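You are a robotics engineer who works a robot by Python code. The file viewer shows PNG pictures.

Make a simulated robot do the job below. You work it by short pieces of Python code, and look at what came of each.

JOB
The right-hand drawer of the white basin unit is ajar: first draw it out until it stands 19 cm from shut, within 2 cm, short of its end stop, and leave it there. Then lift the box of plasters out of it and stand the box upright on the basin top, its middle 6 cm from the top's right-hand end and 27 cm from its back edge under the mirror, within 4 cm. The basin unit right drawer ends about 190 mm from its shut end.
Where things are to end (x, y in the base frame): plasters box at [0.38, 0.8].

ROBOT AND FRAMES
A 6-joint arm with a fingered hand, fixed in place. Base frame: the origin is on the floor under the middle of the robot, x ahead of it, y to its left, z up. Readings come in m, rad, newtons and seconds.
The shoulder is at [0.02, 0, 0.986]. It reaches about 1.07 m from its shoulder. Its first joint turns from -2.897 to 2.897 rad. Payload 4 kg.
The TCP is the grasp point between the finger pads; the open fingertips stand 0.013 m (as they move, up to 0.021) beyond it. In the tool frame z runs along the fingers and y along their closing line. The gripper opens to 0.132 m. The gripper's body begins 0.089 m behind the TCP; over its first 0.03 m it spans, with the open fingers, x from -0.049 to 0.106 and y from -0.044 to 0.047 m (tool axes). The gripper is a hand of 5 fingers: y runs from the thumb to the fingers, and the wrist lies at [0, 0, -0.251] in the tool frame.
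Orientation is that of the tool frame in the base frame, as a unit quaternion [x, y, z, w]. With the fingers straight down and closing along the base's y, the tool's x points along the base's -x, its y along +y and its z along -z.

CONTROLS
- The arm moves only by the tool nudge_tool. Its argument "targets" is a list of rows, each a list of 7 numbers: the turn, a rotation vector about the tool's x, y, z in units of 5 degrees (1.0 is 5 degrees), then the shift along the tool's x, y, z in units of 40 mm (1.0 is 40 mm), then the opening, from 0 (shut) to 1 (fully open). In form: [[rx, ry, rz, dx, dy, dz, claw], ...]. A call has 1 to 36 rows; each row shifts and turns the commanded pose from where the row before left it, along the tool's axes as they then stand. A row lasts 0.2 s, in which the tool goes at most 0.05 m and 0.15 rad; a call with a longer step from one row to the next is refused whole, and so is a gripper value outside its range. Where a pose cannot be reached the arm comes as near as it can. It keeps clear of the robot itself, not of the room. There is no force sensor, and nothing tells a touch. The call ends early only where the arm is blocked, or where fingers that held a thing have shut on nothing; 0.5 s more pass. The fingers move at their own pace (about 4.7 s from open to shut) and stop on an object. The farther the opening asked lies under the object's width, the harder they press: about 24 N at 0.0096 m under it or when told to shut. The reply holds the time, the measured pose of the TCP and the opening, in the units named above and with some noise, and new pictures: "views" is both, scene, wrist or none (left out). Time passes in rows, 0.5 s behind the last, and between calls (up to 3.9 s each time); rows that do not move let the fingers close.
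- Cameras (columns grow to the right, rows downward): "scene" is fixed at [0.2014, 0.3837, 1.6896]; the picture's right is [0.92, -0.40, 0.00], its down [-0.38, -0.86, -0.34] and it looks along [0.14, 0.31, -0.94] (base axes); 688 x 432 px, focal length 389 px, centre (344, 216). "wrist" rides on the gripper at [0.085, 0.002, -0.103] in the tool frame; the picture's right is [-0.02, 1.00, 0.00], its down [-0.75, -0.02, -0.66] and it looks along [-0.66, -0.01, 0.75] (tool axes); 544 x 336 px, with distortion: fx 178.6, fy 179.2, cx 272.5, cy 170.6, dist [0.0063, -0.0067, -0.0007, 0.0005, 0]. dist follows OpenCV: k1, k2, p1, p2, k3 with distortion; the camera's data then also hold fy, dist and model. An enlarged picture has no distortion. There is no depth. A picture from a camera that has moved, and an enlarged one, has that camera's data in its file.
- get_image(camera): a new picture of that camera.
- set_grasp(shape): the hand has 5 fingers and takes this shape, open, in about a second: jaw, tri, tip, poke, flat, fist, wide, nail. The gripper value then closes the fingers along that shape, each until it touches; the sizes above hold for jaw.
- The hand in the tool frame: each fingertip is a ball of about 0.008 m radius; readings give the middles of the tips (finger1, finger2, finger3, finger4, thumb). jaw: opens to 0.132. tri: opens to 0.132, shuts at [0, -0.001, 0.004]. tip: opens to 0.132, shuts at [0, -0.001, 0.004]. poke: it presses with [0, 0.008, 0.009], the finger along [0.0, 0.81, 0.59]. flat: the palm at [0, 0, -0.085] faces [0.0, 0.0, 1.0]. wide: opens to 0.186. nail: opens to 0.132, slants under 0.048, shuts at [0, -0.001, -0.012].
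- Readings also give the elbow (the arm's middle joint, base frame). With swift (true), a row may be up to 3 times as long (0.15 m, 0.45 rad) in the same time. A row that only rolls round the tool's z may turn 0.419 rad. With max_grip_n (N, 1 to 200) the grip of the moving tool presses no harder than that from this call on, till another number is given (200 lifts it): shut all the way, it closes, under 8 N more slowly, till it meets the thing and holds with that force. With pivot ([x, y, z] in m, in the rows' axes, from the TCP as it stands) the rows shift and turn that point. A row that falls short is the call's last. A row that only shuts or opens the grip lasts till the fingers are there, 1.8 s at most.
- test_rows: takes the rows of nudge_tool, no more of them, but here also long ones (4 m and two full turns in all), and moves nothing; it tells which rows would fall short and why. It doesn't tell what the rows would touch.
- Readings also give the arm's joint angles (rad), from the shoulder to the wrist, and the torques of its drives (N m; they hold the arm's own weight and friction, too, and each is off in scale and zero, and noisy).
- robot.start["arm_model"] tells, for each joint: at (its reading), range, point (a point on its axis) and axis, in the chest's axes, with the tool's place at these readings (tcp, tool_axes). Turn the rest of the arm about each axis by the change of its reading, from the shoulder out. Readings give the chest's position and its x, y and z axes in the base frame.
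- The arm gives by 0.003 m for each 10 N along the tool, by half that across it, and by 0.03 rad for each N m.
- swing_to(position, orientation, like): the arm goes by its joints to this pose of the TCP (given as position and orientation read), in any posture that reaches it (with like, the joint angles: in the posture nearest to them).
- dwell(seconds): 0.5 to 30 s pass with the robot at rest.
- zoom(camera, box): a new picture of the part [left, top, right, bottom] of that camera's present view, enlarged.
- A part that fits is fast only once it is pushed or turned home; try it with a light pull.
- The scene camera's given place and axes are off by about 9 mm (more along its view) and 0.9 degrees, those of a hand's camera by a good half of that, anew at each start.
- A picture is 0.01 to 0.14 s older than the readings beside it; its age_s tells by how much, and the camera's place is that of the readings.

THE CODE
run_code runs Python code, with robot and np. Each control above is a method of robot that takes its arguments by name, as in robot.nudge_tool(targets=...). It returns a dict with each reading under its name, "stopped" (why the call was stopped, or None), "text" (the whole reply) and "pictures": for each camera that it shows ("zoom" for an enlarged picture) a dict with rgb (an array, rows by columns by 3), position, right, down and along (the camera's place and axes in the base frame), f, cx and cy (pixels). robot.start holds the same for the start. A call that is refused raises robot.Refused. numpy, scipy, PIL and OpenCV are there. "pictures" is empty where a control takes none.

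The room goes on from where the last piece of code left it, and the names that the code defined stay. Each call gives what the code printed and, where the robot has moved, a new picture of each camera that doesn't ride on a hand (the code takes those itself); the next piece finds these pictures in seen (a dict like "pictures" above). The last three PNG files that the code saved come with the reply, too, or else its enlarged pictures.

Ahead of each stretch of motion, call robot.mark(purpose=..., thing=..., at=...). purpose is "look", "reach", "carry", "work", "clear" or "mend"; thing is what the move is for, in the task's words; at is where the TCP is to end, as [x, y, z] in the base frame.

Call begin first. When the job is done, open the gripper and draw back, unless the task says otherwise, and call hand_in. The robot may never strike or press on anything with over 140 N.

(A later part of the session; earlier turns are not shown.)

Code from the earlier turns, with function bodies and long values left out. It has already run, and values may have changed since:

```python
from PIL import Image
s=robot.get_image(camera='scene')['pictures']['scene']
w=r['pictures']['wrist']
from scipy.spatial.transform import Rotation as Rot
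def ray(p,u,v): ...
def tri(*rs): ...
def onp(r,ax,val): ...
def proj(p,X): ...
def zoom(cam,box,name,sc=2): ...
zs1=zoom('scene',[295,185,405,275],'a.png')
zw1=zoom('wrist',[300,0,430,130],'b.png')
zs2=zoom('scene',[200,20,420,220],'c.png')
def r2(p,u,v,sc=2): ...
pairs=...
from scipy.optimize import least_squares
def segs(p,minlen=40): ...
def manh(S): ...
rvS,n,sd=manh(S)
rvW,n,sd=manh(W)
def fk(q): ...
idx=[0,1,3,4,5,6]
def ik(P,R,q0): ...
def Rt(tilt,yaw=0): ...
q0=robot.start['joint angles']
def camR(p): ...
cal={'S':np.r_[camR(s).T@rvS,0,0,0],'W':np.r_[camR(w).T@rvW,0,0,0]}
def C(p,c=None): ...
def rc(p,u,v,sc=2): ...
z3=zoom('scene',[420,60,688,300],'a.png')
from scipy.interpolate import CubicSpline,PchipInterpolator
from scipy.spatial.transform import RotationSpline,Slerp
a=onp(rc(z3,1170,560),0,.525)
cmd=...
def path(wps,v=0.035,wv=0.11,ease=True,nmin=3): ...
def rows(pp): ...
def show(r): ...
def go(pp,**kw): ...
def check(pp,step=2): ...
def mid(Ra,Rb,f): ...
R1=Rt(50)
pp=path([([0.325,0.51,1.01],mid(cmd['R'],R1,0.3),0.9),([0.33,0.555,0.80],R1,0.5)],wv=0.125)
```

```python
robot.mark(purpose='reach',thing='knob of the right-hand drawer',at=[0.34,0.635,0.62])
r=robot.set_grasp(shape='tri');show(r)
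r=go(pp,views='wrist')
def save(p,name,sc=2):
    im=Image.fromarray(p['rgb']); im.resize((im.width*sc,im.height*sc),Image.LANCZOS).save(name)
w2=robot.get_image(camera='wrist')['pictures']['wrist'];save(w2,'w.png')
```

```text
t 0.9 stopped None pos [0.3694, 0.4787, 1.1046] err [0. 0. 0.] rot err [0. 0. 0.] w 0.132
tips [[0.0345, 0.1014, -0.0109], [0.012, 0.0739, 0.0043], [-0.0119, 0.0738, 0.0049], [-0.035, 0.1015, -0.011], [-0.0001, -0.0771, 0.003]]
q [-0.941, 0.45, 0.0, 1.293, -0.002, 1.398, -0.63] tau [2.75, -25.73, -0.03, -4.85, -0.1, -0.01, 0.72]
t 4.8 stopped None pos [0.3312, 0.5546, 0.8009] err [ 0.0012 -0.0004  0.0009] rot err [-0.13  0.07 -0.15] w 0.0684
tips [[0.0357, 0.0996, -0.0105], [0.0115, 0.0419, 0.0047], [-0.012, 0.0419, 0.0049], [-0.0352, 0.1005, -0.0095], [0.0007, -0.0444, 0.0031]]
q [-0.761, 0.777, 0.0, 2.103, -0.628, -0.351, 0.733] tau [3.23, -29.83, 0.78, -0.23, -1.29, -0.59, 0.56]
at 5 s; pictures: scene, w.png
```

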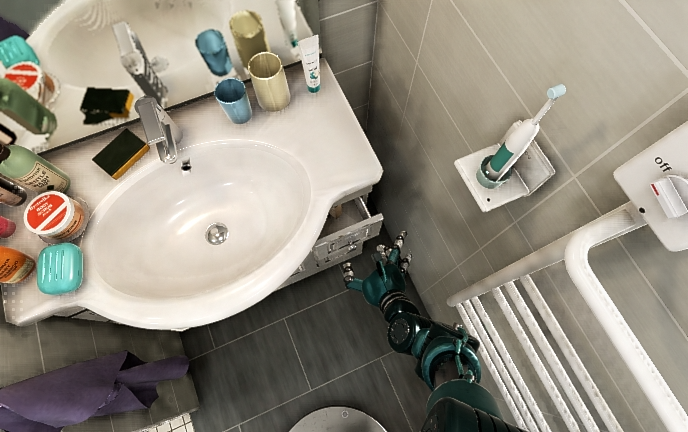

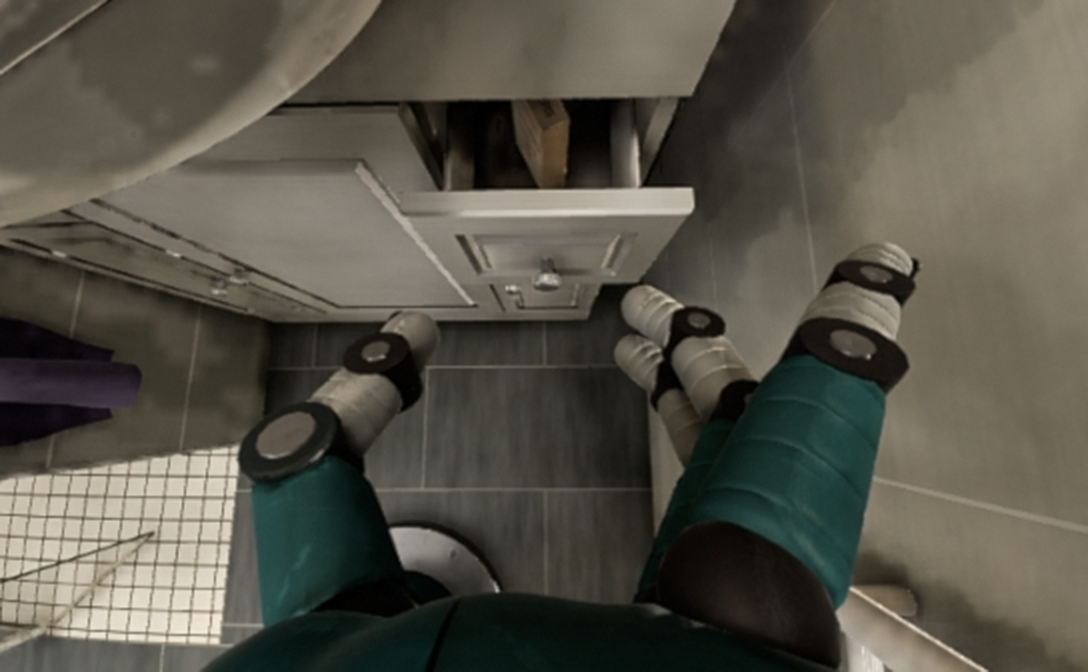

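```python
r_2=r
zw2=zoom('wrist',[185,40,365,170],'a.png')
zs3=zoom('scene',[295,185,405,275],'b.png')
zs4=zoom('scene',[335,220,425,300],'c.png')
print({k:(v if k!='rgb' else v.shape) for k,v in zw2.items()})
W=segs(w2,30)
for b in ([0,0,272,168],[272,0,544,168],[0,120,272,288],[272,120,544,288],[136,0,408,168],[136,120,408,288]):
    W+=segs(robot.zoom(camera='wrist',box=b)['pictures']['zoom'],40)
W2=W
rv2,n,sd=manh(W);print('wrist',np.degrees(camR(w2).T@rv2),np.degrees(cal['W'][:3]),n,np.degrees(sd))
```

```text
{'position': array([0.3312, 0.5294, 0.9313]), 'right': array([ 0.9997, -0.0166, -0.0162]), 'down': array([-0.0188, -0.9888, -0.148 ]), 'along': array([-0.0136,  0.1483, -0.9888]), 'f': 459.4, 'cx': 265.7, 'cy': 334.1, 'age_s': 0.038, 'rgb': (333, 544, 3)}
wrist [ 0.3919  0.1638 -0.5947] [ 0.3227  0.1959 -0.5132] [71 24 60] [0.0414 0.0459 0.0292]
at 5 s; pictures: a.png, b.png, c.png
```

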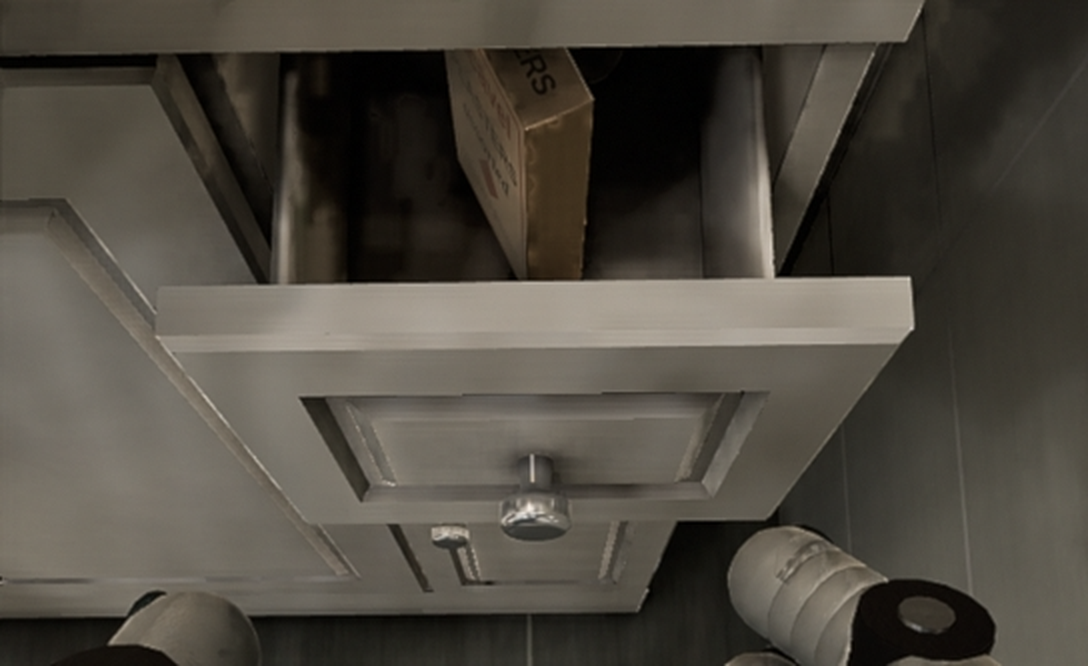

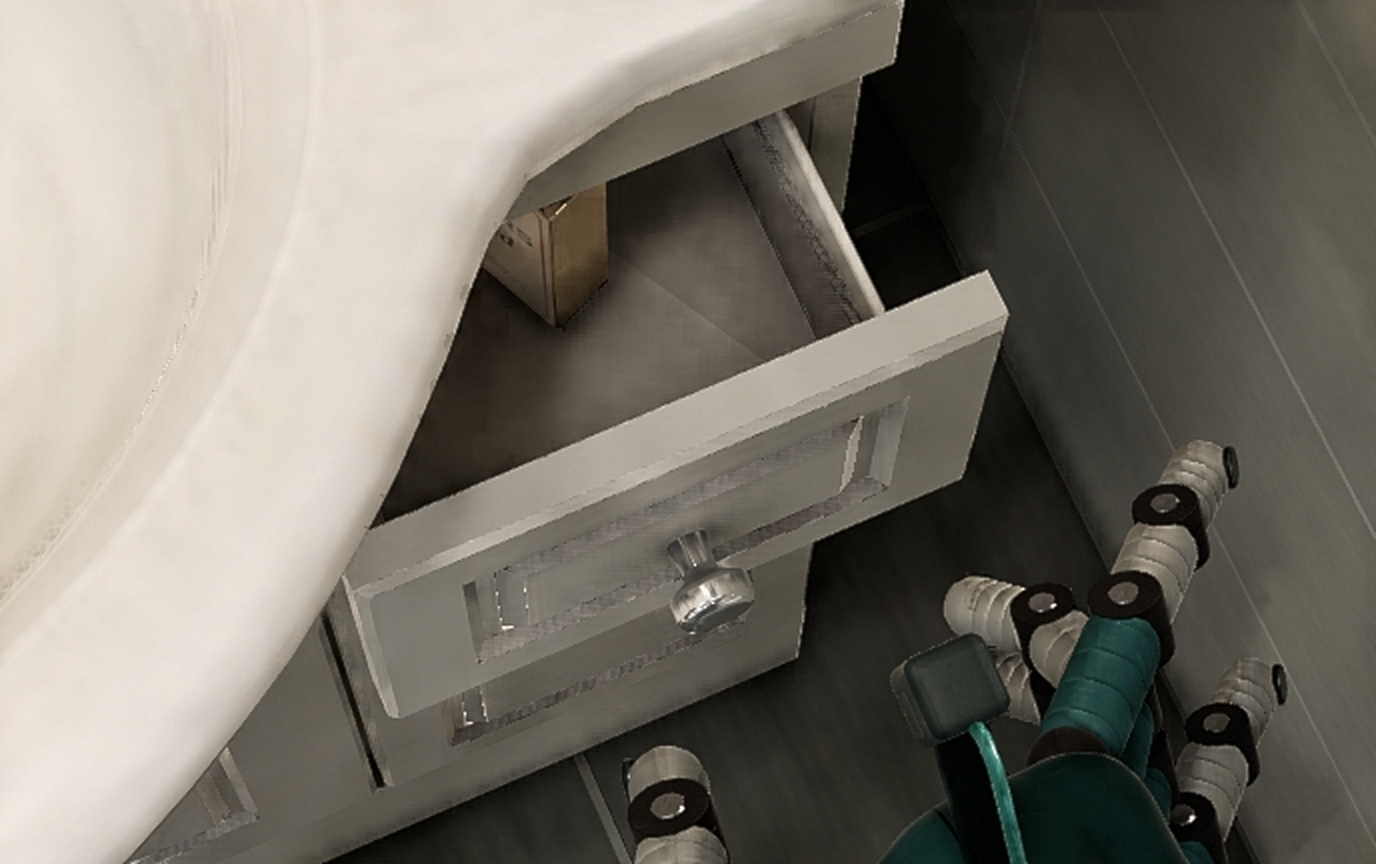

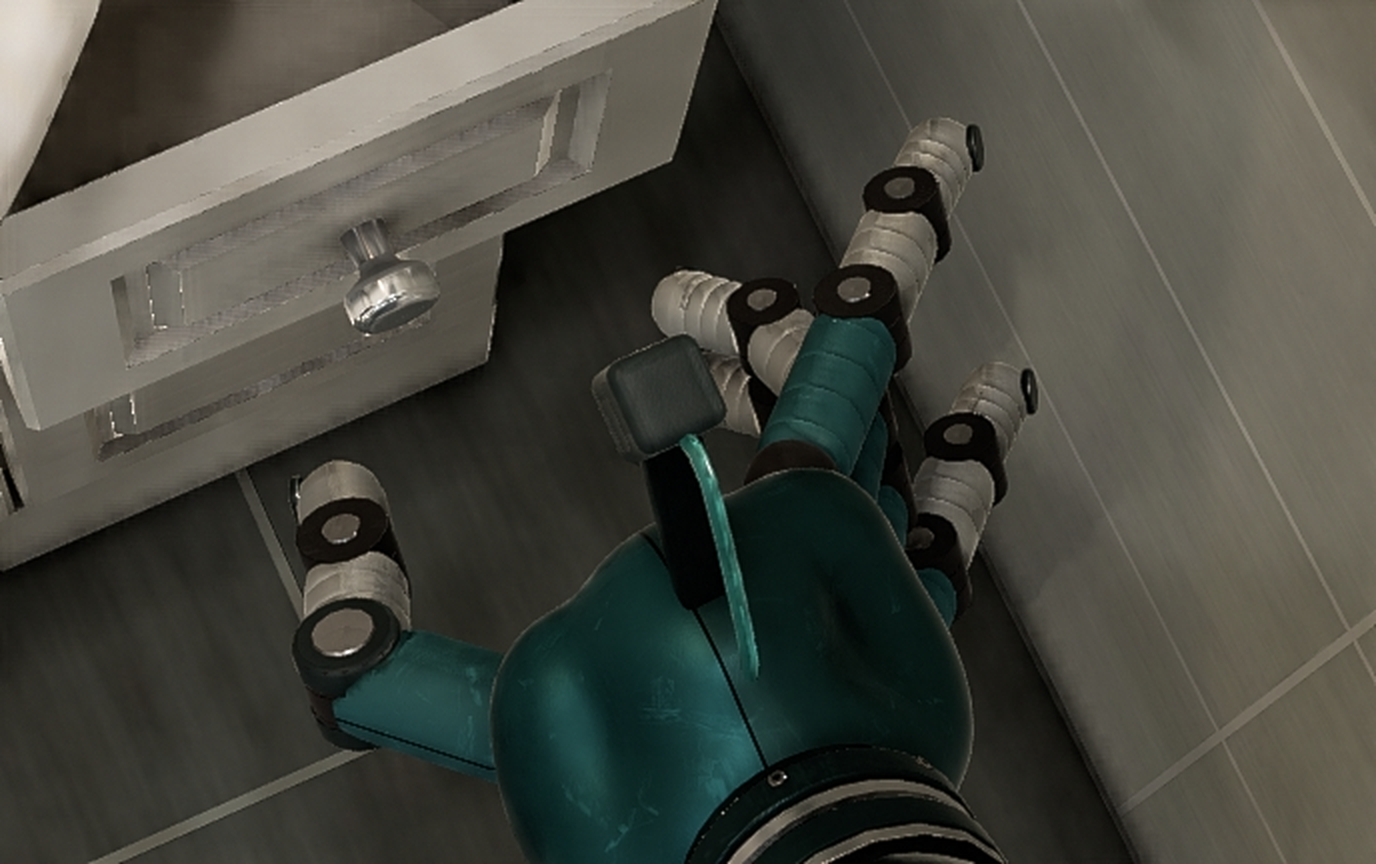

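```python
obs={
'ftir':[(zs3,988,270),(zw1,438,467),(zw2,910,277)],
'ftor':[(zs3,1008,312),(zw1,411,468),(zw2,914,327)],
'fbr':[(zs3,962,478),(zw1,343,388),(zw2,768,519)],
'fbl':[(zs3,399,718),(zw2,316,524)],
'ftol':[(zs3,355,591),(zw2,156,336)],
'apron':[(zs3,894,63),(zw1,567,473),(zw2,905,41)],
'knob':[(zs3,711,599),(zw1,366,216),(zw2,535,516)],
'boxt1':[(zs3,551,218),(zw1,630,218),(zw2,525,130)],
'boxt2':[(zw1,631,270),(zw2,594,99)],
'ptl':[(zs3,463,583),(zw1,474,30),(zw2,300,397)],
'ptr':[(zs3,910,396),(zw1,401,388),(zw2,770,391)],
'pbl':[(zs3,479,664),(zw1,415,37),(zw2,361,503)],
'pbr':[(zs3,891,486),(zw1,360,349),(zw2,713,498)],
'cab':[(zs3,797,657),(zw1,306,266),(zw2,640,610)],
'doorpbl':[(zs3,452,745),(zw1,358,58),(zw2,463,586)],
'doorbl':[(zs3,388,787),(zw1,361,11),(zw2,432,592)],
'tile1':[(s,698,577),(zw1,204,138),(w2,545,367)],
'tile3':[(s,622,779),(w2,423,488)],
'tile4':[(w,480,52),(w2,546,489)],
}
def tipsW(r): return Rot.from_quat(r['orientation']).apply(np.array(r['fingertips']))+r['position']
tp=tipsW(r_2)
known=[(zs4,938,150,tp[0]),(zs4,685,303,tp[1]),(zs4,340,497,tp[4])]
cal0={k:v.copy() for k,v in cal.items()}
cal0['W'][:3]=(cal['W'][:3]+camR(w2).T@rv2)/2
def BA(obs,known):
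    global cal
    names=list(obs);X0=[tri(*[rc(*o) for o in obs[k]])[0] for k in names]
    def f(x):
        c={'S':x[:6],'W':x[6:12]};res=[]
        for i,k in enumerate(names):
            X=x[12+3*i:15+3*i]
            for p,u,v in obs[k]:
                o,d=r2(C(p,c),u,v);e=np.cross(d,(X-o)/np.linalg.norm(X-o));res+=list(e/np.hypot(1.0/p['f'],0.0008))
            if k.startswith('tile'):res.append(X[2]/0.002)
        for p,u,v,X in known:
            o,d=r2(C(p,c),u,v);res+=list(np.cross(d,X-o)/0.002)
        res+=list((x[:3]-cal0['S'][:3])/0.002)+list(x[3:6]/np.array([.007,.007,.012]))+list((x[6:9]-cal0['W'][:3])/0.0015)+list(x[9:12]/np.array([.004,.004,.006]))
        return np.array(res)
    o=least_squares(f,np.r_[cal['S'],cal['W'],np.ravel(X0)],loss='soft_l1',x_scale=0.01)
    cal={'S':o.x[:6],'W':o.x[6:12]};sd=np.sqrt(np.diag(np.linalg.inv(o.jac.T@o.jac)))
    print(cal,sd[:12],o.cost)
    out={}
    for i,k in enumerate(names):
        out[k]=o.x[12+3*i:15+3*i];print(k,out[k],sd[12+3*i:15+3*i],[round(float(np.linalg.norm(np.cross(d,out[k]-oo)))*1000,1) for oo,d in [rc(*a) for a in obs[k]]])
    print([np.cross(rc(p,u,v)[1],X-rc(p,u,v)[0]) for p,u,v,X in known])
    return out
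Xs=BA(obs,known)
```

```text
{'S': array([-0.0104, -0.003 , -0.0006, -0.0003, -0.0064, -0.0086]), 'W': array([ 0.006 ,  0.0028, -0.0095,  0.0056, -0.0048,  0.0021])} [0.0016 0.0018 0.002  0.0022 0.0019 0.0081 0.0012 0.0014 0.0014 0.0018
 0.0012 0.0037] 7.301156465148955
ftir [0.4356 0.674  0.7036] [0.0024 0.0027 0.0055] [0.4, 0.5, 0.1]
ftor [0.4361 0.6604 0.7025] [0.0025 0.0026 0.0057] [0.3, 0.5, 0.1]
fbr [0.4331 0.6566 0.5534] [0.0043 0.005  0.0169] [0.1, 1.0, 0.3]
fbl [0.2386 0.6594 0.5435] [0.002  0.0027 0.0076] [0.4, 0.3]
ftol [0.2361 0.6588 0.7057] [0.0019 0.0023 0.0049] [0.3, 0.1]
apron [0.4371 0.7403 0.7086] [0.0022 0.0029 0.0048] [0.1, 0.6, 0.2]
knob [0.335  0.6366 0.6209] [0.0018 0.0031 0.0094] [0.2, 0.4, 0.1]
boxt1 [0.3333 0.7521 0.6637] [0.0017 0.0031 0.0054] [0.4, 0.9, 0.4]
boxt2 [0.3552 0.7611 0.6654] [0.0019 0.0047 0.0068] [0.6, 0.2]
ptl [0.2659 0.6566 0.6738] [0.0017 0.0023 0.0054] [0.4, 0.6, 0.1]
ptr [0.405  0.6564 0.674 ] [0.0024 0.003  0.0074] [0.5, 0.3, 0.2]
pbl [0.266  0.6557 0.5821] [0.0018 0.0026 0.0071] [0.2, 0.8, 0.2]
pbr [0.4058 0.6572 0.5783] [0.0033 0.0047 0.0149] [0.7, 0.6, 0.2]
cab [ 0.4449  0.7517 -0.0589] [0.0143 0.0239 0.1121] [0.5, 0.3, 1.2]
doorpbl [0.2674 0.7347 0.1321] [0.0021 0.0058 0.0227] [1.1, 1.9, 0.6]
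doorbl [0.2361 0.7361 0.1036] [0.0023 0.0054 0.0215] [0.2, 0.3, 0.2]
tile1 [0.3244 0.6167 0.    ] [0.0028 0.0028 0.002 ] [3.7, 0.7, 3.7]
tile3 [ 0.0194  0.3139 -0.    ] [0.0045 0.0045 0.002 ] [0.9, 1.5]
tile4 [ 0.3237  0.3101 -0.    ] [0.0049 0.0052 0.002 ] [3.3, 2.0]
[array([ 0.0001, -0.0013, -0.0003]), array([-0.0007, -0.0025, -0.0006]), array([-0.001 , -0.0021, -0.0005])]
at 5 s; pictures: none, as the robot has not moved
```

```python
print('nbr door top outer',onp(rc(zw2,150,83),2,.705),'inner',onp(rc(zw2,155,67),2,.705),'drawer',onp(rc(zw2,156,336),2,.705),onp(rc(zw2,159,287),2,.705))
for nm,o in {'base':(zw2,535,454),'base2':(zw1,407,215),'neckend':(zw1,386,215),'headL':(zw2,499,514),'headR':(zw2,571,514),'headtop':(zw1,368,185),'headbot':(zw1,360,247),'face':(zw1,355,216),'face2':(zw2,535,529),'nL':(zw2,518,470),'nR':(zw2,552,470),'nLb':(zw2,518,460),'sL':(zs4,345,303),'sR':(zs4,436,278),'sb':(zs4,341,237),'sb2':(zs4,383,219),'sn':(zs4,358,268),'sf':(zs4,396,313)}.items(): print(nm,onp(rc(*o),2,.627))
zk=zoom('wrist',[243,118,303,158],'a.png')
zk2=zoom('scene',[322,226,382,266],'b.png')
```

```text
nbr door top outer [0.23   0.7344 0.705 ] inner [0.2311 0.7394 0.705 ] drawer [0.2359 0.6592 0.705 ] [0.2359 0.6732 0.705 ]
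base [0.3352 0.6568 0.627 ]
base2 [0.3347 0.656  0.627 ]
neckend [0.3346 0.6452 0.627 ]
headL [0.3227 0.6354 0.627 ]
headR [0.3473 0.6351 0.627 ]
headtop [0.3221 0.6335 0.627 ]
headbot [0.3482 0.6345 0.627 ]
face [0.3348 0.6294 0.627 ]
face2 [0.335  0.6299 0.627 ]
nL [0.3293 0.6511 0.627 ]
nR [0.341 0.651 0.627]
nLb [0.3293 0.6547 0.627 ]
sL [0.3226 0.6383 0.627 ]
sR [0.3473 0.6348 0.627 ]
sb [0.3289 0.6551 0.627 ]
sb2 [0.3411 0.6552 0.627 ]
sn [0.3296 0.6456 0.627 ]
sf [0.3338 0.6304 0.627 ]
at 5 s; pictures: a.png, b.png
```

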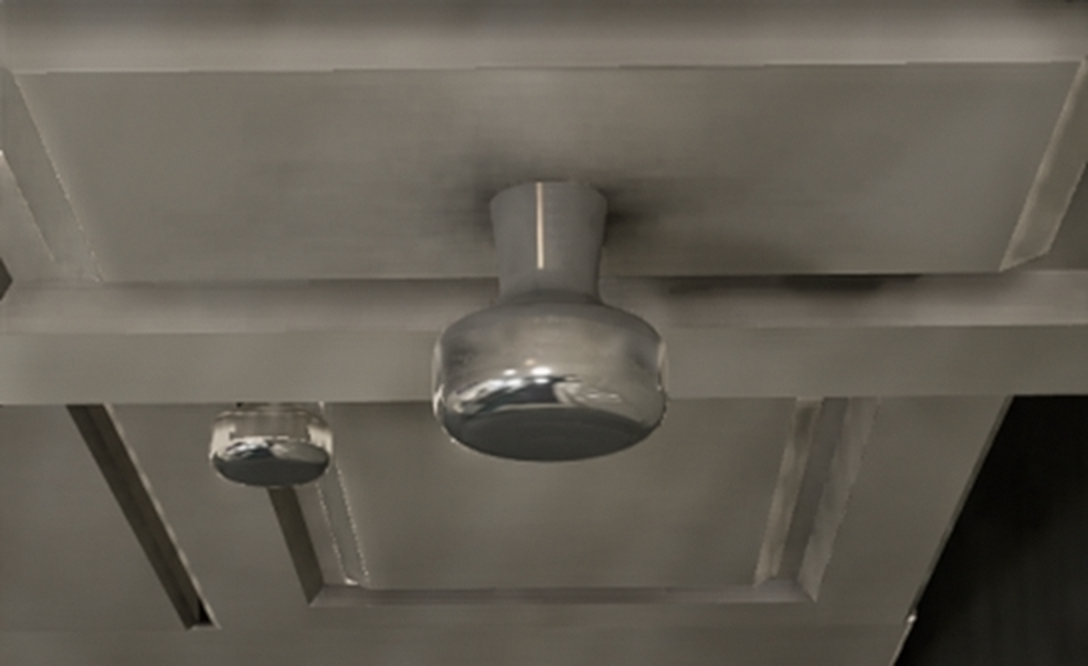

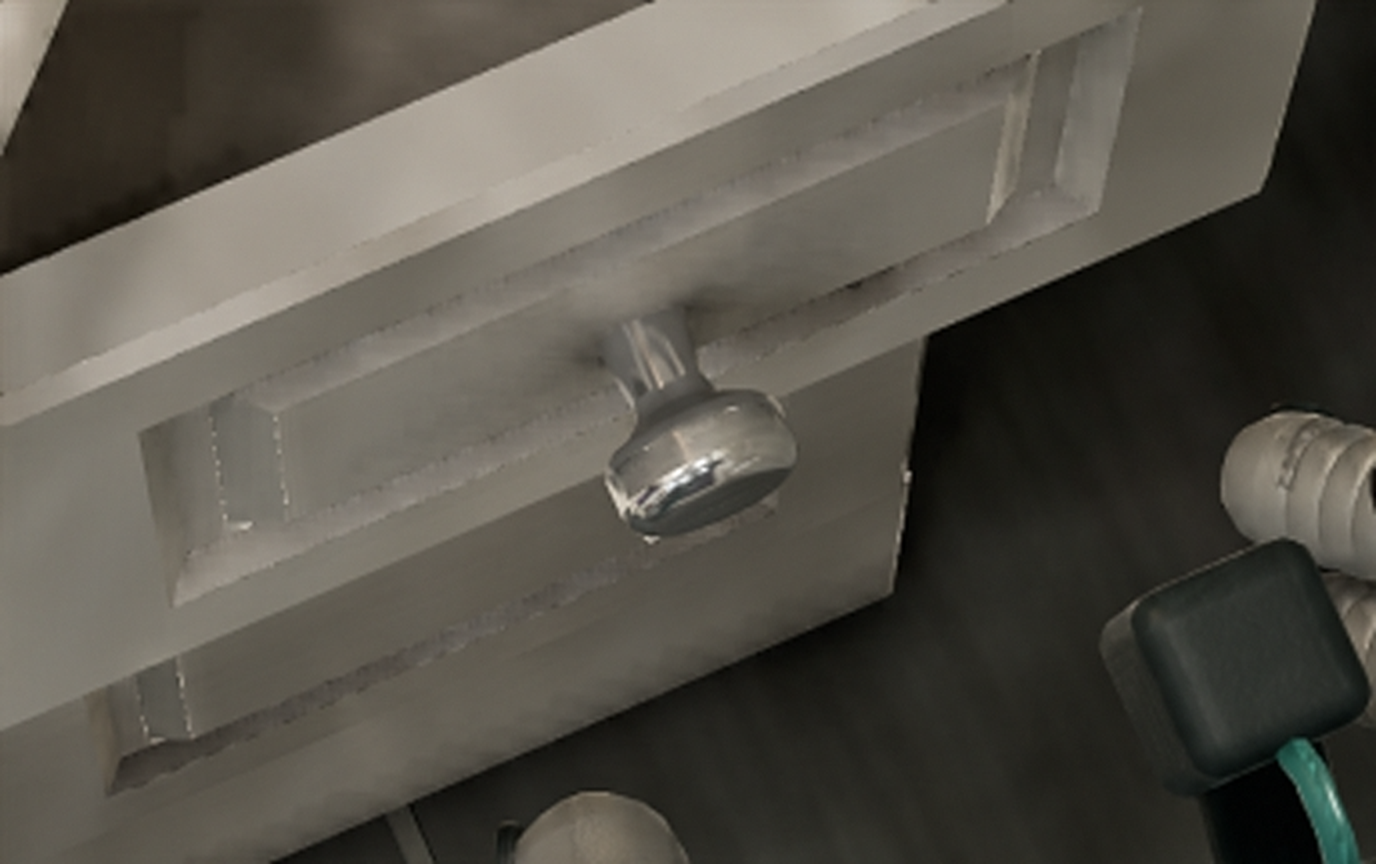

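```python
RK=Rt(72)
pp=path([([0.335,0.612,0.636],RK,0.38)],v=0.028)
check(pp)
robot.mark(purpose='reach',thing='knob of the right-hand drawer',at=[0.335,0.639,0.628])
r=go(pp);r_3=r
w3=robot.get_image(camera='wrist')['pictures']['wrist'];save(w3,'w.png')
zw3=zoom('wrist',[182,80,362,200],'a.png')
zs5=zoom('scene',[310,205,410,295],'b.png')
```

```text
0 [0.33  0.558 0.792] e 0.0 q [-0.76  0.81  2.1  -0.66 -0.38  0.7 ] elb [0.279 0.244 1.272] j5 [0.354 0.314 1.015] wr [0.33  0.362 0.95 ] fing [0.441 0.558 0.792]
2 [0.331 0.571 0.753] e 0.0 q [-0.74  0.95  2.07 -0.78 -0.51  0.57] elb [0.312 0.264 1.218] j5 [0.366 0.313 0.951] wr [0.331 0.362 0.892] fing [0.442 0.571 0.753]
4 [0.333 0.588 0.706] e 0.0 q [-0.72  1.13  1.99 -0.96 -0.61  0.4 ] elb [0.343 0.282 1.143] j5 [0.377 0.312 0.871] wr [0.333 0.365 0.822] fing [0.444 0.588 0.706]
6 [0.334 0.604 0.66 ] e 0.0 q [-0.71  1.32  1.86 -1.12 -0.67  0.26] elb [0.362 0.293 1.062] j5 [0.385 0.313 0.787] wr [0.334 0.369 0.751] fing [0.445 0.604 0.66 ]
8 [0.335 0.612 0.636] e 0.0 q [-0.71  1.41  1.78 -1.2  -0.68  0.21] elb [0.366 0.296 1.019] j5 [0.387 0.314 0.744] wr [0.335 0.373 0.714] fing [0.446 0.612 0.636]
every row is in reach
fingertips at the last pose, as now bent (base frame): [[0.434, 0.612, 0.671], [0.376, 0.62, 0.645], [0.376, 0.612, 0.622], [0.434, 0.591, 0.605], [0.289, 0.614, 0.634]]
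t 7.2 stopped None pos [0.3343, 0.6097, 0.6357] err [-0.0007 -0.0023 -0.0003] rot err [-0.24  0.1   0.27] w 0.0492
tips [[0.0353, 0.1031, -0.0124], [0.0121, 0.0328, 0.0048], [-0.0117, 0.0327, 0.0044], [-0.0356, 0.1037, -0.0123], [0.0005, -0.0357, 0.003]]
q [-0.707, 1.408, 0.0, 1.782, -1.199, -0.681, 0.202] tau [3.0, -34.27, 0.43, 2.14, -2.16, -0.29, 0.64]
at 7 s; pictures: scene, w.png, a.png, b.png
```

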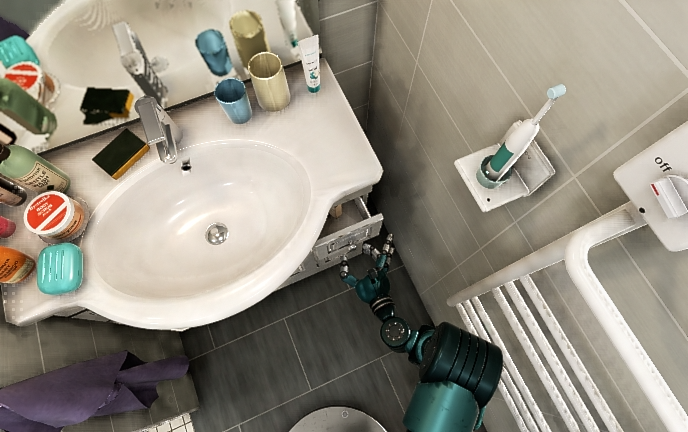

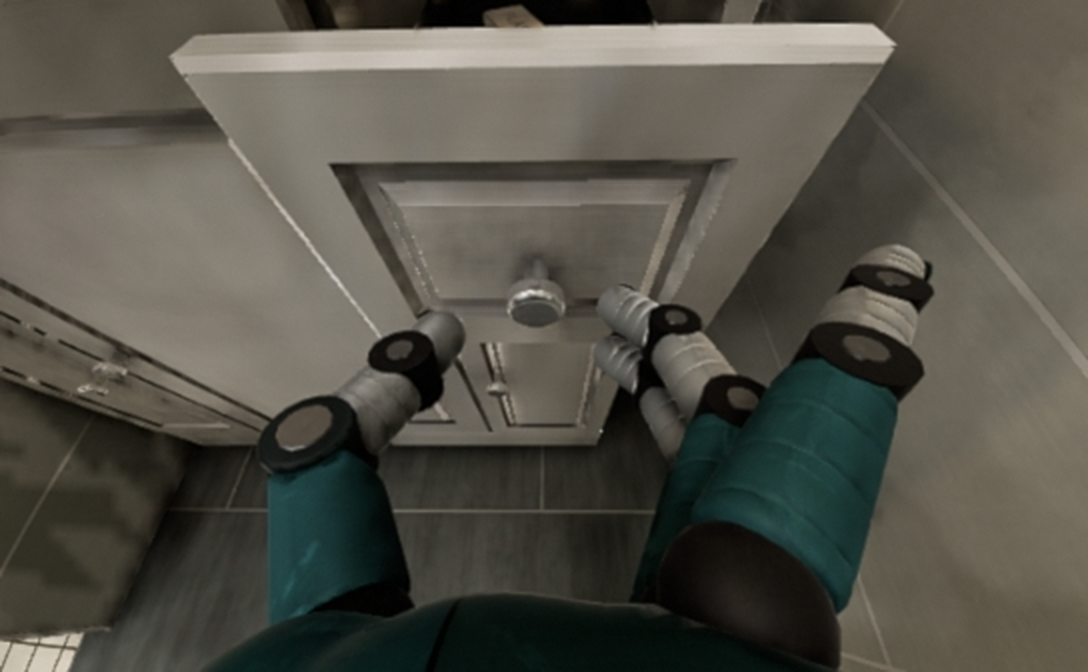

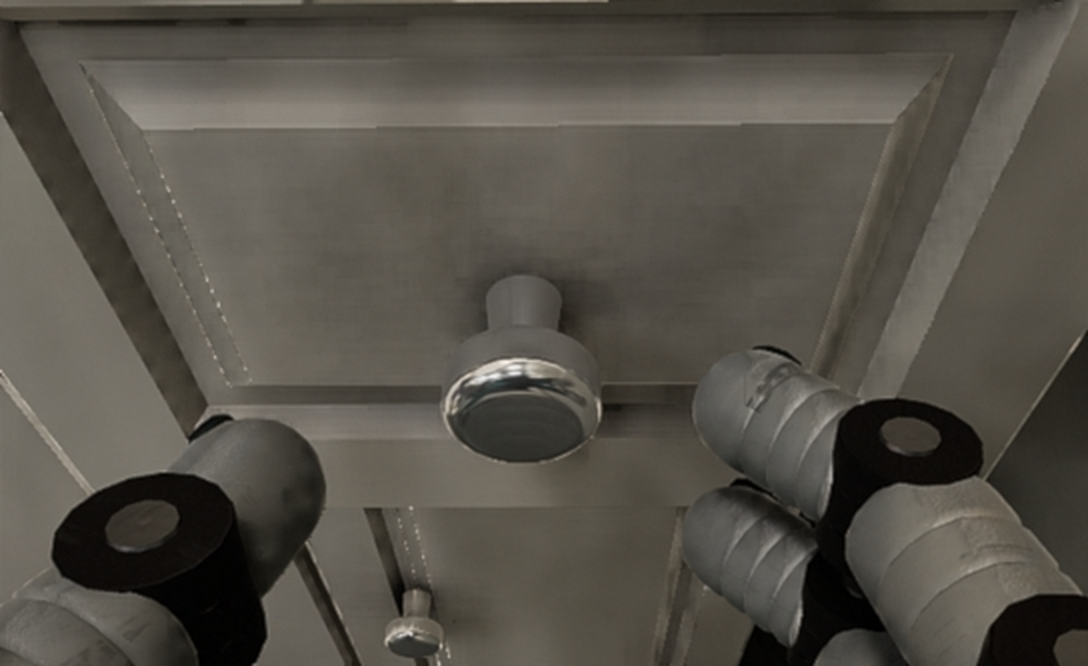

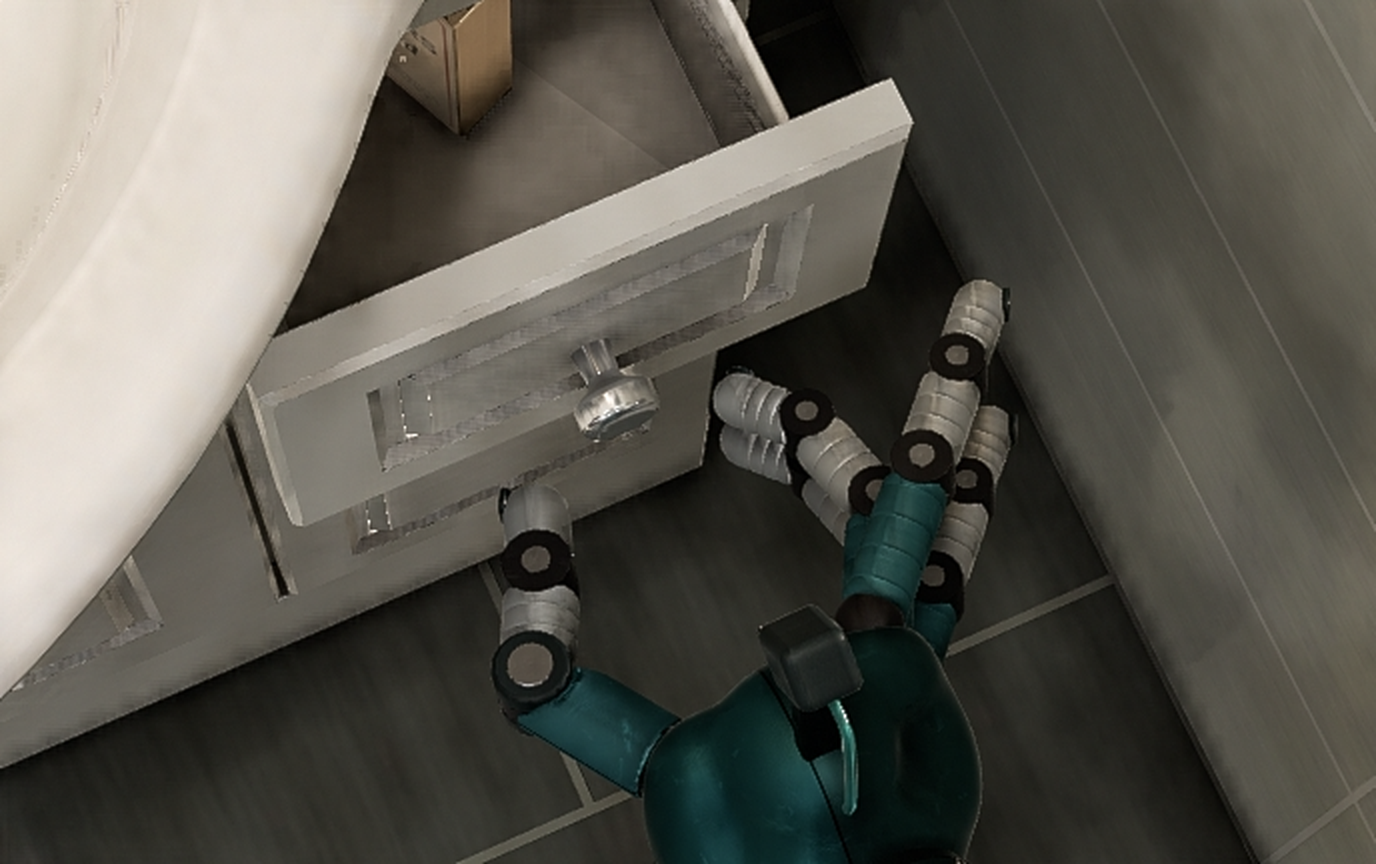

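```python
obs['ftir'].append((w3,870,23));obs['ftor'].append((w3,896,45));obs['ftol'].append((w3,170,57))
obs['ftil']=[(w3,193,35),(zw2,159,287)]
obs['ptl'].append((w3,329,163));obs['ptr'].append((w3,738,158))
obs['knob'].append((zw3,522,395))
obs['kface']=[(zw3,522,424),(zk,549,426),(zk2,712,502)]
obs['dknob']=[(zw3,413,636),(zk,271,447)]
obs['doorbl'].append((w3,493,432));obs['doorpbl'].append((w3,507,427));obs['cab'].append((w3,597,444))
obs['tile1'].append((w3,542,510))
obs['boxt1'].append((w3,519,27))
tp=tipsW(r_3)
known+=[(zs5,978,305,tp[0]),(zs5,739,398,tp[1]),(zs5,537,513,tp[4]),(zw3,750,406,tp[1]),(zw3,731,536,tp[2]),(zw3,256,487,tp[4])]
Xs=BA(obs,known)
print(onp(rc(w3,484,11),2,Xs['boxt1'][2]),onp(rc(w3,523,5),2,Xs['boxt1'][2]))
```

```text
{'S': array([-0.0108, -0.0027, -0.0007, -0.0009, -0.0059, -0.0078]), 'W': array([ 0.0057,  0.0023, -0.0094,  0.0041, -0.0037, -0.002 ])} [0.0016 0.0017 0.002  0.0019 0.0018 0.0056 0.0012 0.0012 0.0013 0.0007
 0.0007 0.0014] 22.42417288981248
ftir [0.4334 0.6716 0.7089] [0.0009 0.001  0.0015] [0.6, 0.7, 0.2, 0.6]
ftor [0.4336 0.6576 0.7087] [0.0009 0.0009 0.0015] [0.1, 0.8, 0.3, 0.2]
fbr [0.4317 0.6551 0.5563] [0.0038 0.0046 0.0159] [0.2, 1.1, 0.3]
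fbl [0.2378 0.6566 0.5509] [0.0013 0.0019 0.0057] [0.2, 0.2]
ftol [0.2349 0.657  0.7094] [0.0011 0.001  0.0015] [0.6, 0.4, 0.4]
apron [0.4353 0.7378 0.7132] [0.0013 0.0021 0.003 ] [0.3, 0.7, 0.2]
knob [0.3339 0.6345 0.6264] [0.0007 0.001  0.0017] [0.2, 0.2, 0.5, 0.1]
boxt1 [0.3306 0.7423 0.6851] [0.0009 0.0018 0.0025] [1.1, 0.5, 5.2, 4.2]
boxt2 [0.3536 0.7596 0.669 ] [0.0011 0.0044 0.0058] [0.6, 0.2]
ptl [0.2648 0.6543 0.679 ] [0.0009 0.0009 0.0015] [0.6, 0.4, 0.2, 0.1]
ptr [0.4031 0.6542 0.6791] [0.0008 0.0009 0.0016] [0.8, 0.3, 0.1, 0.1]
pbl [0.2649 0.6532 0.5886] [0.0011 0.0019 0.0056] [0.4, 1.2, 0.3]
pbr [0.4042 0.6554 0.5822] [0.0029 0.0043 0.0139] [1.0, 0.7, 0.3]
cab [0.434  0.7341 0.0197] [0.0096 0.0161 0.0742] [0.7, 0.5, 1.3, 2.4]
doorpbl [0.2663 0.7295 0.1505] [0.0014 0.0046 0.0176] [1.1, 1.9, 1.0, 1.4]
doorbl [0.2354 0.7323 0.1156] [0.0017 0.0042 0.0167] [0.3, 0.7, 0.3, 0.7]
tile1 [0.3231 0.6156 0.    ] [0.0022 0.0024 0.002 ] [3.2, 0.8, 4.3, 1.0]
tile3 [0.018  0.3122 0.    ] [0.0042 0.004  0.002 ] [1.2, 2.0]
tile4 [ 0.3219  0.3073 -0.    ] [0.0046 0.0048 0.002 ] [2.9, 1.8]
ftil [0.2344 0.6713 0.7092] [0.0013 0.0013 0.0016] [0.1, 0.0]
kface [0.3338 0.6293 0.626 ] [0.0007 0.0007 0.0015] [0.2, 0.2, 0.5]
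dknob [0.2766 0.7095 0.3586] [0.0016 0.0032 0.0094] [0.2, 0.1]
[array([ 0.0008, -0.002 , -0.0002]), array([ 0.    , -0.0031, -0.0006]), array([-0.0003, -0.0026, -0.0005]), array([-0.0001, -0.0022, -0.0005]), array([ 0.0001, -0.0016, -0.0003]), array([-0.0001,  0.0003,  0.    ]), array([ 0.0002, -0.0018, -0.0013]), array([-0.0005, -0.0018, -0.0011]), array([ 0.0002, -0.0005, -0.0004])]
[0.3085 0.7661 0.6851] [0.3272 0.7729 0.6851]
at 7 s; pictures: none, as the robot has not moved
```

```python
obs['boxt1'].pop()
robot.mark(purpose='reach',thing='knob of the right-hand drawer',at=[0.3355,0.638,0.6275])
PK=np.array([0.3357,0.638,0.6277])
pp=path([(PK,RK,0.27)],v=0.014)
pp+=[(PK,RK,0.0)]
r=go(pp,max_grip_n=24);r_4=r
zw4=zoom('wrist',[182,80,362,200],'a.png')
zs6=zoom('scene',[310,205,410,295],'b.png')
```

```text
t 10.5 stopped None pos [0.3339, 0.6381, 0.6277] err [-0.0018  0.0001  0.    ] rot err [-0.19  0.02  0.11] w 0.013
tips [[0.0355, 0.0899, -0.0027], [0.0125, 0.0061, 0.004], [-0.012, 0.0161, 0.0052], [-0.0348, 0.0907, -0.0019], [-0.0002, -0.0179, 0.0032]]
q [-0.752, 1.419, 0.0, 1.702, -1.131, -0.696, 0.309] tau [3.36, -33.78, -0.58, 3.12, -1.47, -0.05, 0.64]
at 10 s; pictures: scene, a.png, b.png
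```

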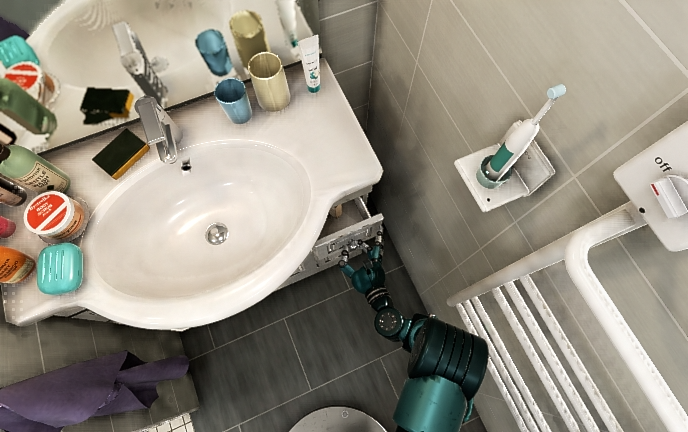

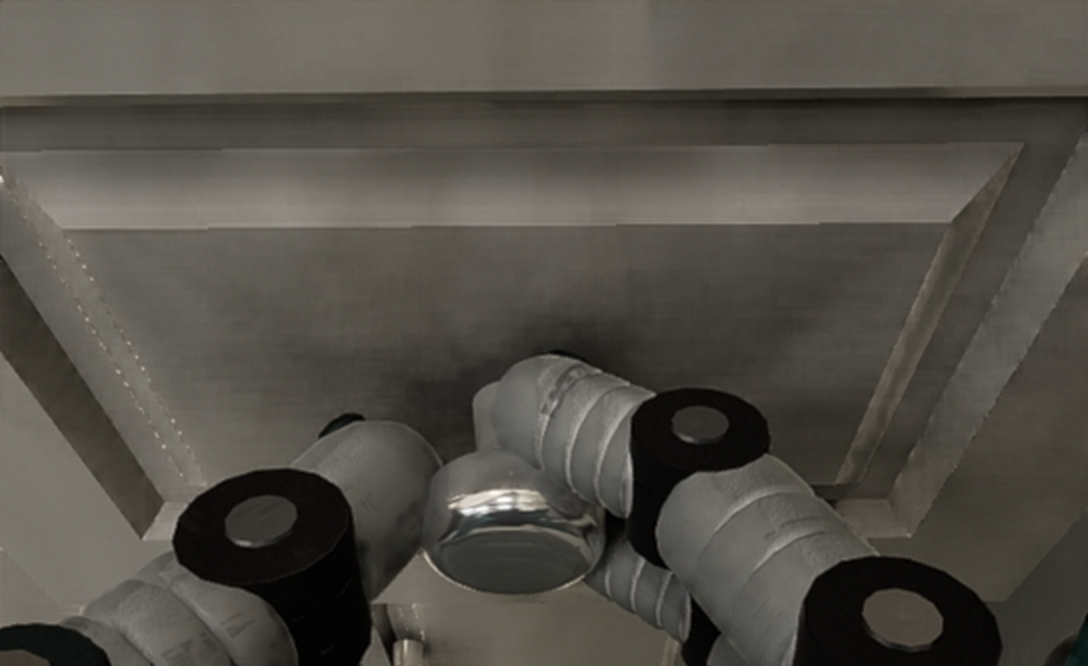

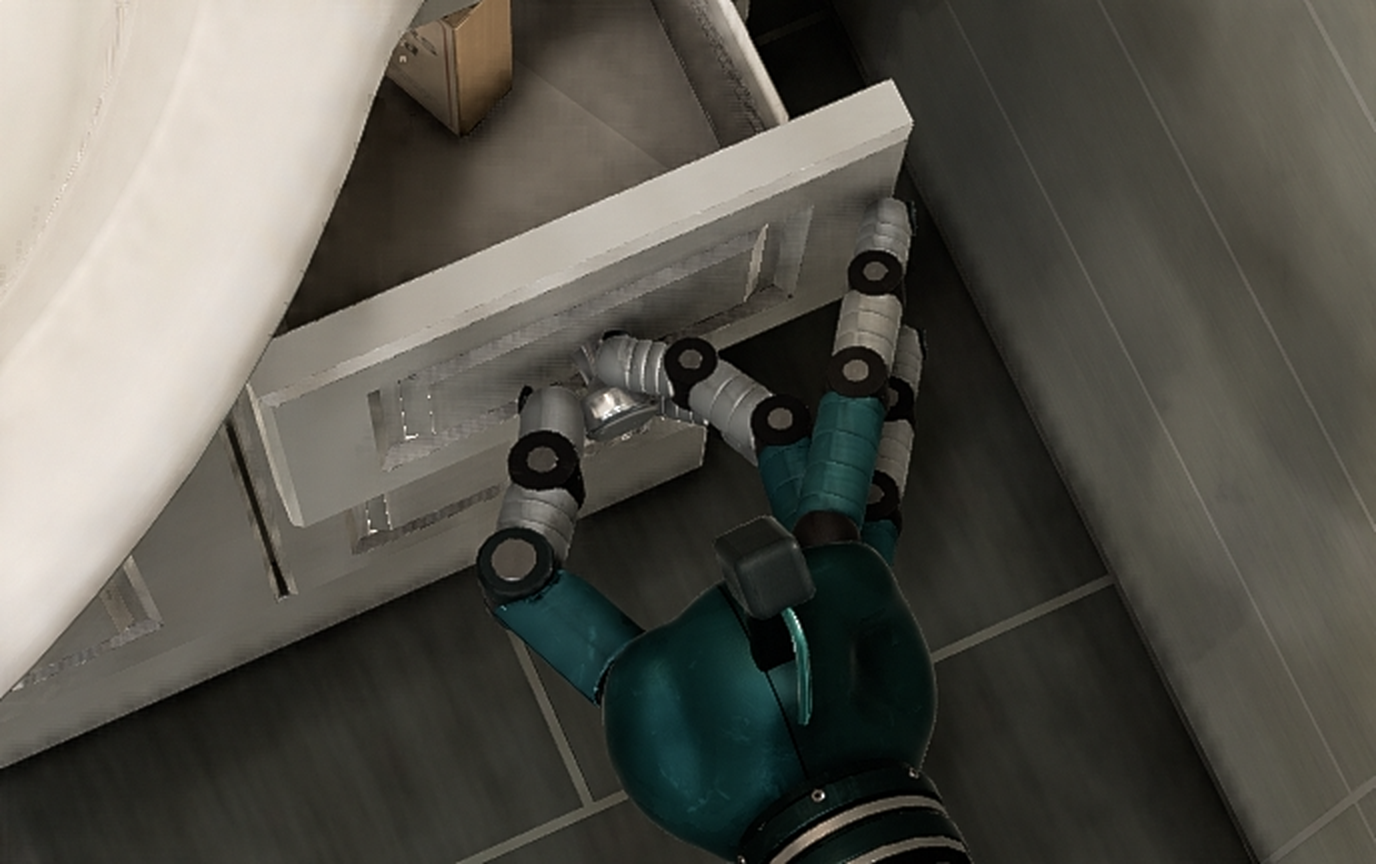

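```python
PE=PK+[0,-0.115,0]
n=14;ss=(1-np.cos(np.linspace(0,np.pi,n+1)[1:]))/2
pp=[(PK+(PE-PK)*a,RK,0.0) for a in ss]
check(pp,4)
robot.mark(purpose='work',thing='right-hand drawer of the basin unit',at=PE.tolist())
r=go(pp);r_5=r
w5=robot.get_image(camera='wrist')['pictures']['wrist'];save(w5,'w.png')
zs7=zoom('scene',[300,190,420,310],'b.png')
```

```text
0 [0.336 0.637 0.628] e 0.0 q [-0.75  1.42  1.7  -1.14 -0.7   0.3 ] elb [0.354 0.31  1.013] j5 [0.387 0.341 0.741] wr [0.336 0.398 0.705] fing [0.447 0.637 0.628]
4 [0.336 0.605 0.628] e 0.0 q [-0.7   1.43  1.77 -1.22 -0.68  0.18] elb [0.37  0.292 1.01 ] j5 [0.388 0.307 0.734] wr [0.336 0.366 0.705] fing [0.447 0.605 0.628]
8 [0.336 0.556 0.628] e 0.0 q [-0.6   1.45  1.89 -1.32 -0.63 -0.01] elb [0.396 0.259 1.002] j5 [0.385 0.252 0.726] wr [0.336 0.317 0.705] fing [0.447 0.556 0.628]
12 [0.336 0.524 0.628] e 0.0 q [-0.54  1.46  1.95 -1.37 -0.59 -0.12] elb [0.411 0.235 0.996] j5 [0.382 0.217 0.722] wr [0.336 0.285 0.705] fing [0.447 0.524 0.628]
13 [0.336 0.523 0.628] e 0.0 q [-0.54  1.46  1.95 -1.37 -0.59 -0.13] elb [0.412 0.234 0.995] j5 [0.382 0.216 0.721] wr [0.336 0.284 0.705] fing [0.447 0.523 0.628]
every row is in reach
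fingertips at the last pose, as now bent (base frame): [[0.425, 0.531, 0.661], [0.341, 0.529, 0.637], [0.351, 0.523, 0.614], [0.425, 0.509, 0.594], [0.317, 0.525, 0.626]]
t 13.6 stopped None pos [0.3337, 0.5223, 0.6265] err [-0.002  -0.0007 -0.0012] rot err [-0.12 -0.08 -0.16] w 0.0132
tips [[0.0349, 0.0816, 0.0011], [0.0125, 0.0061, 0.004], [-0.0121, 0.0145, 0.0047], [-0.0344, 0.0778, 0.0047], [0.0, -0.0177, 0.0017]]
q [-0.539, 1.461, 0.0, 1.963, -1.375, -0.593, -0.134] tau [5.24, -31.46, 0.66, 4.56, -1.92, -0.09, 0.48]
at 14 s; pictures: scene, w.png, b.png
```

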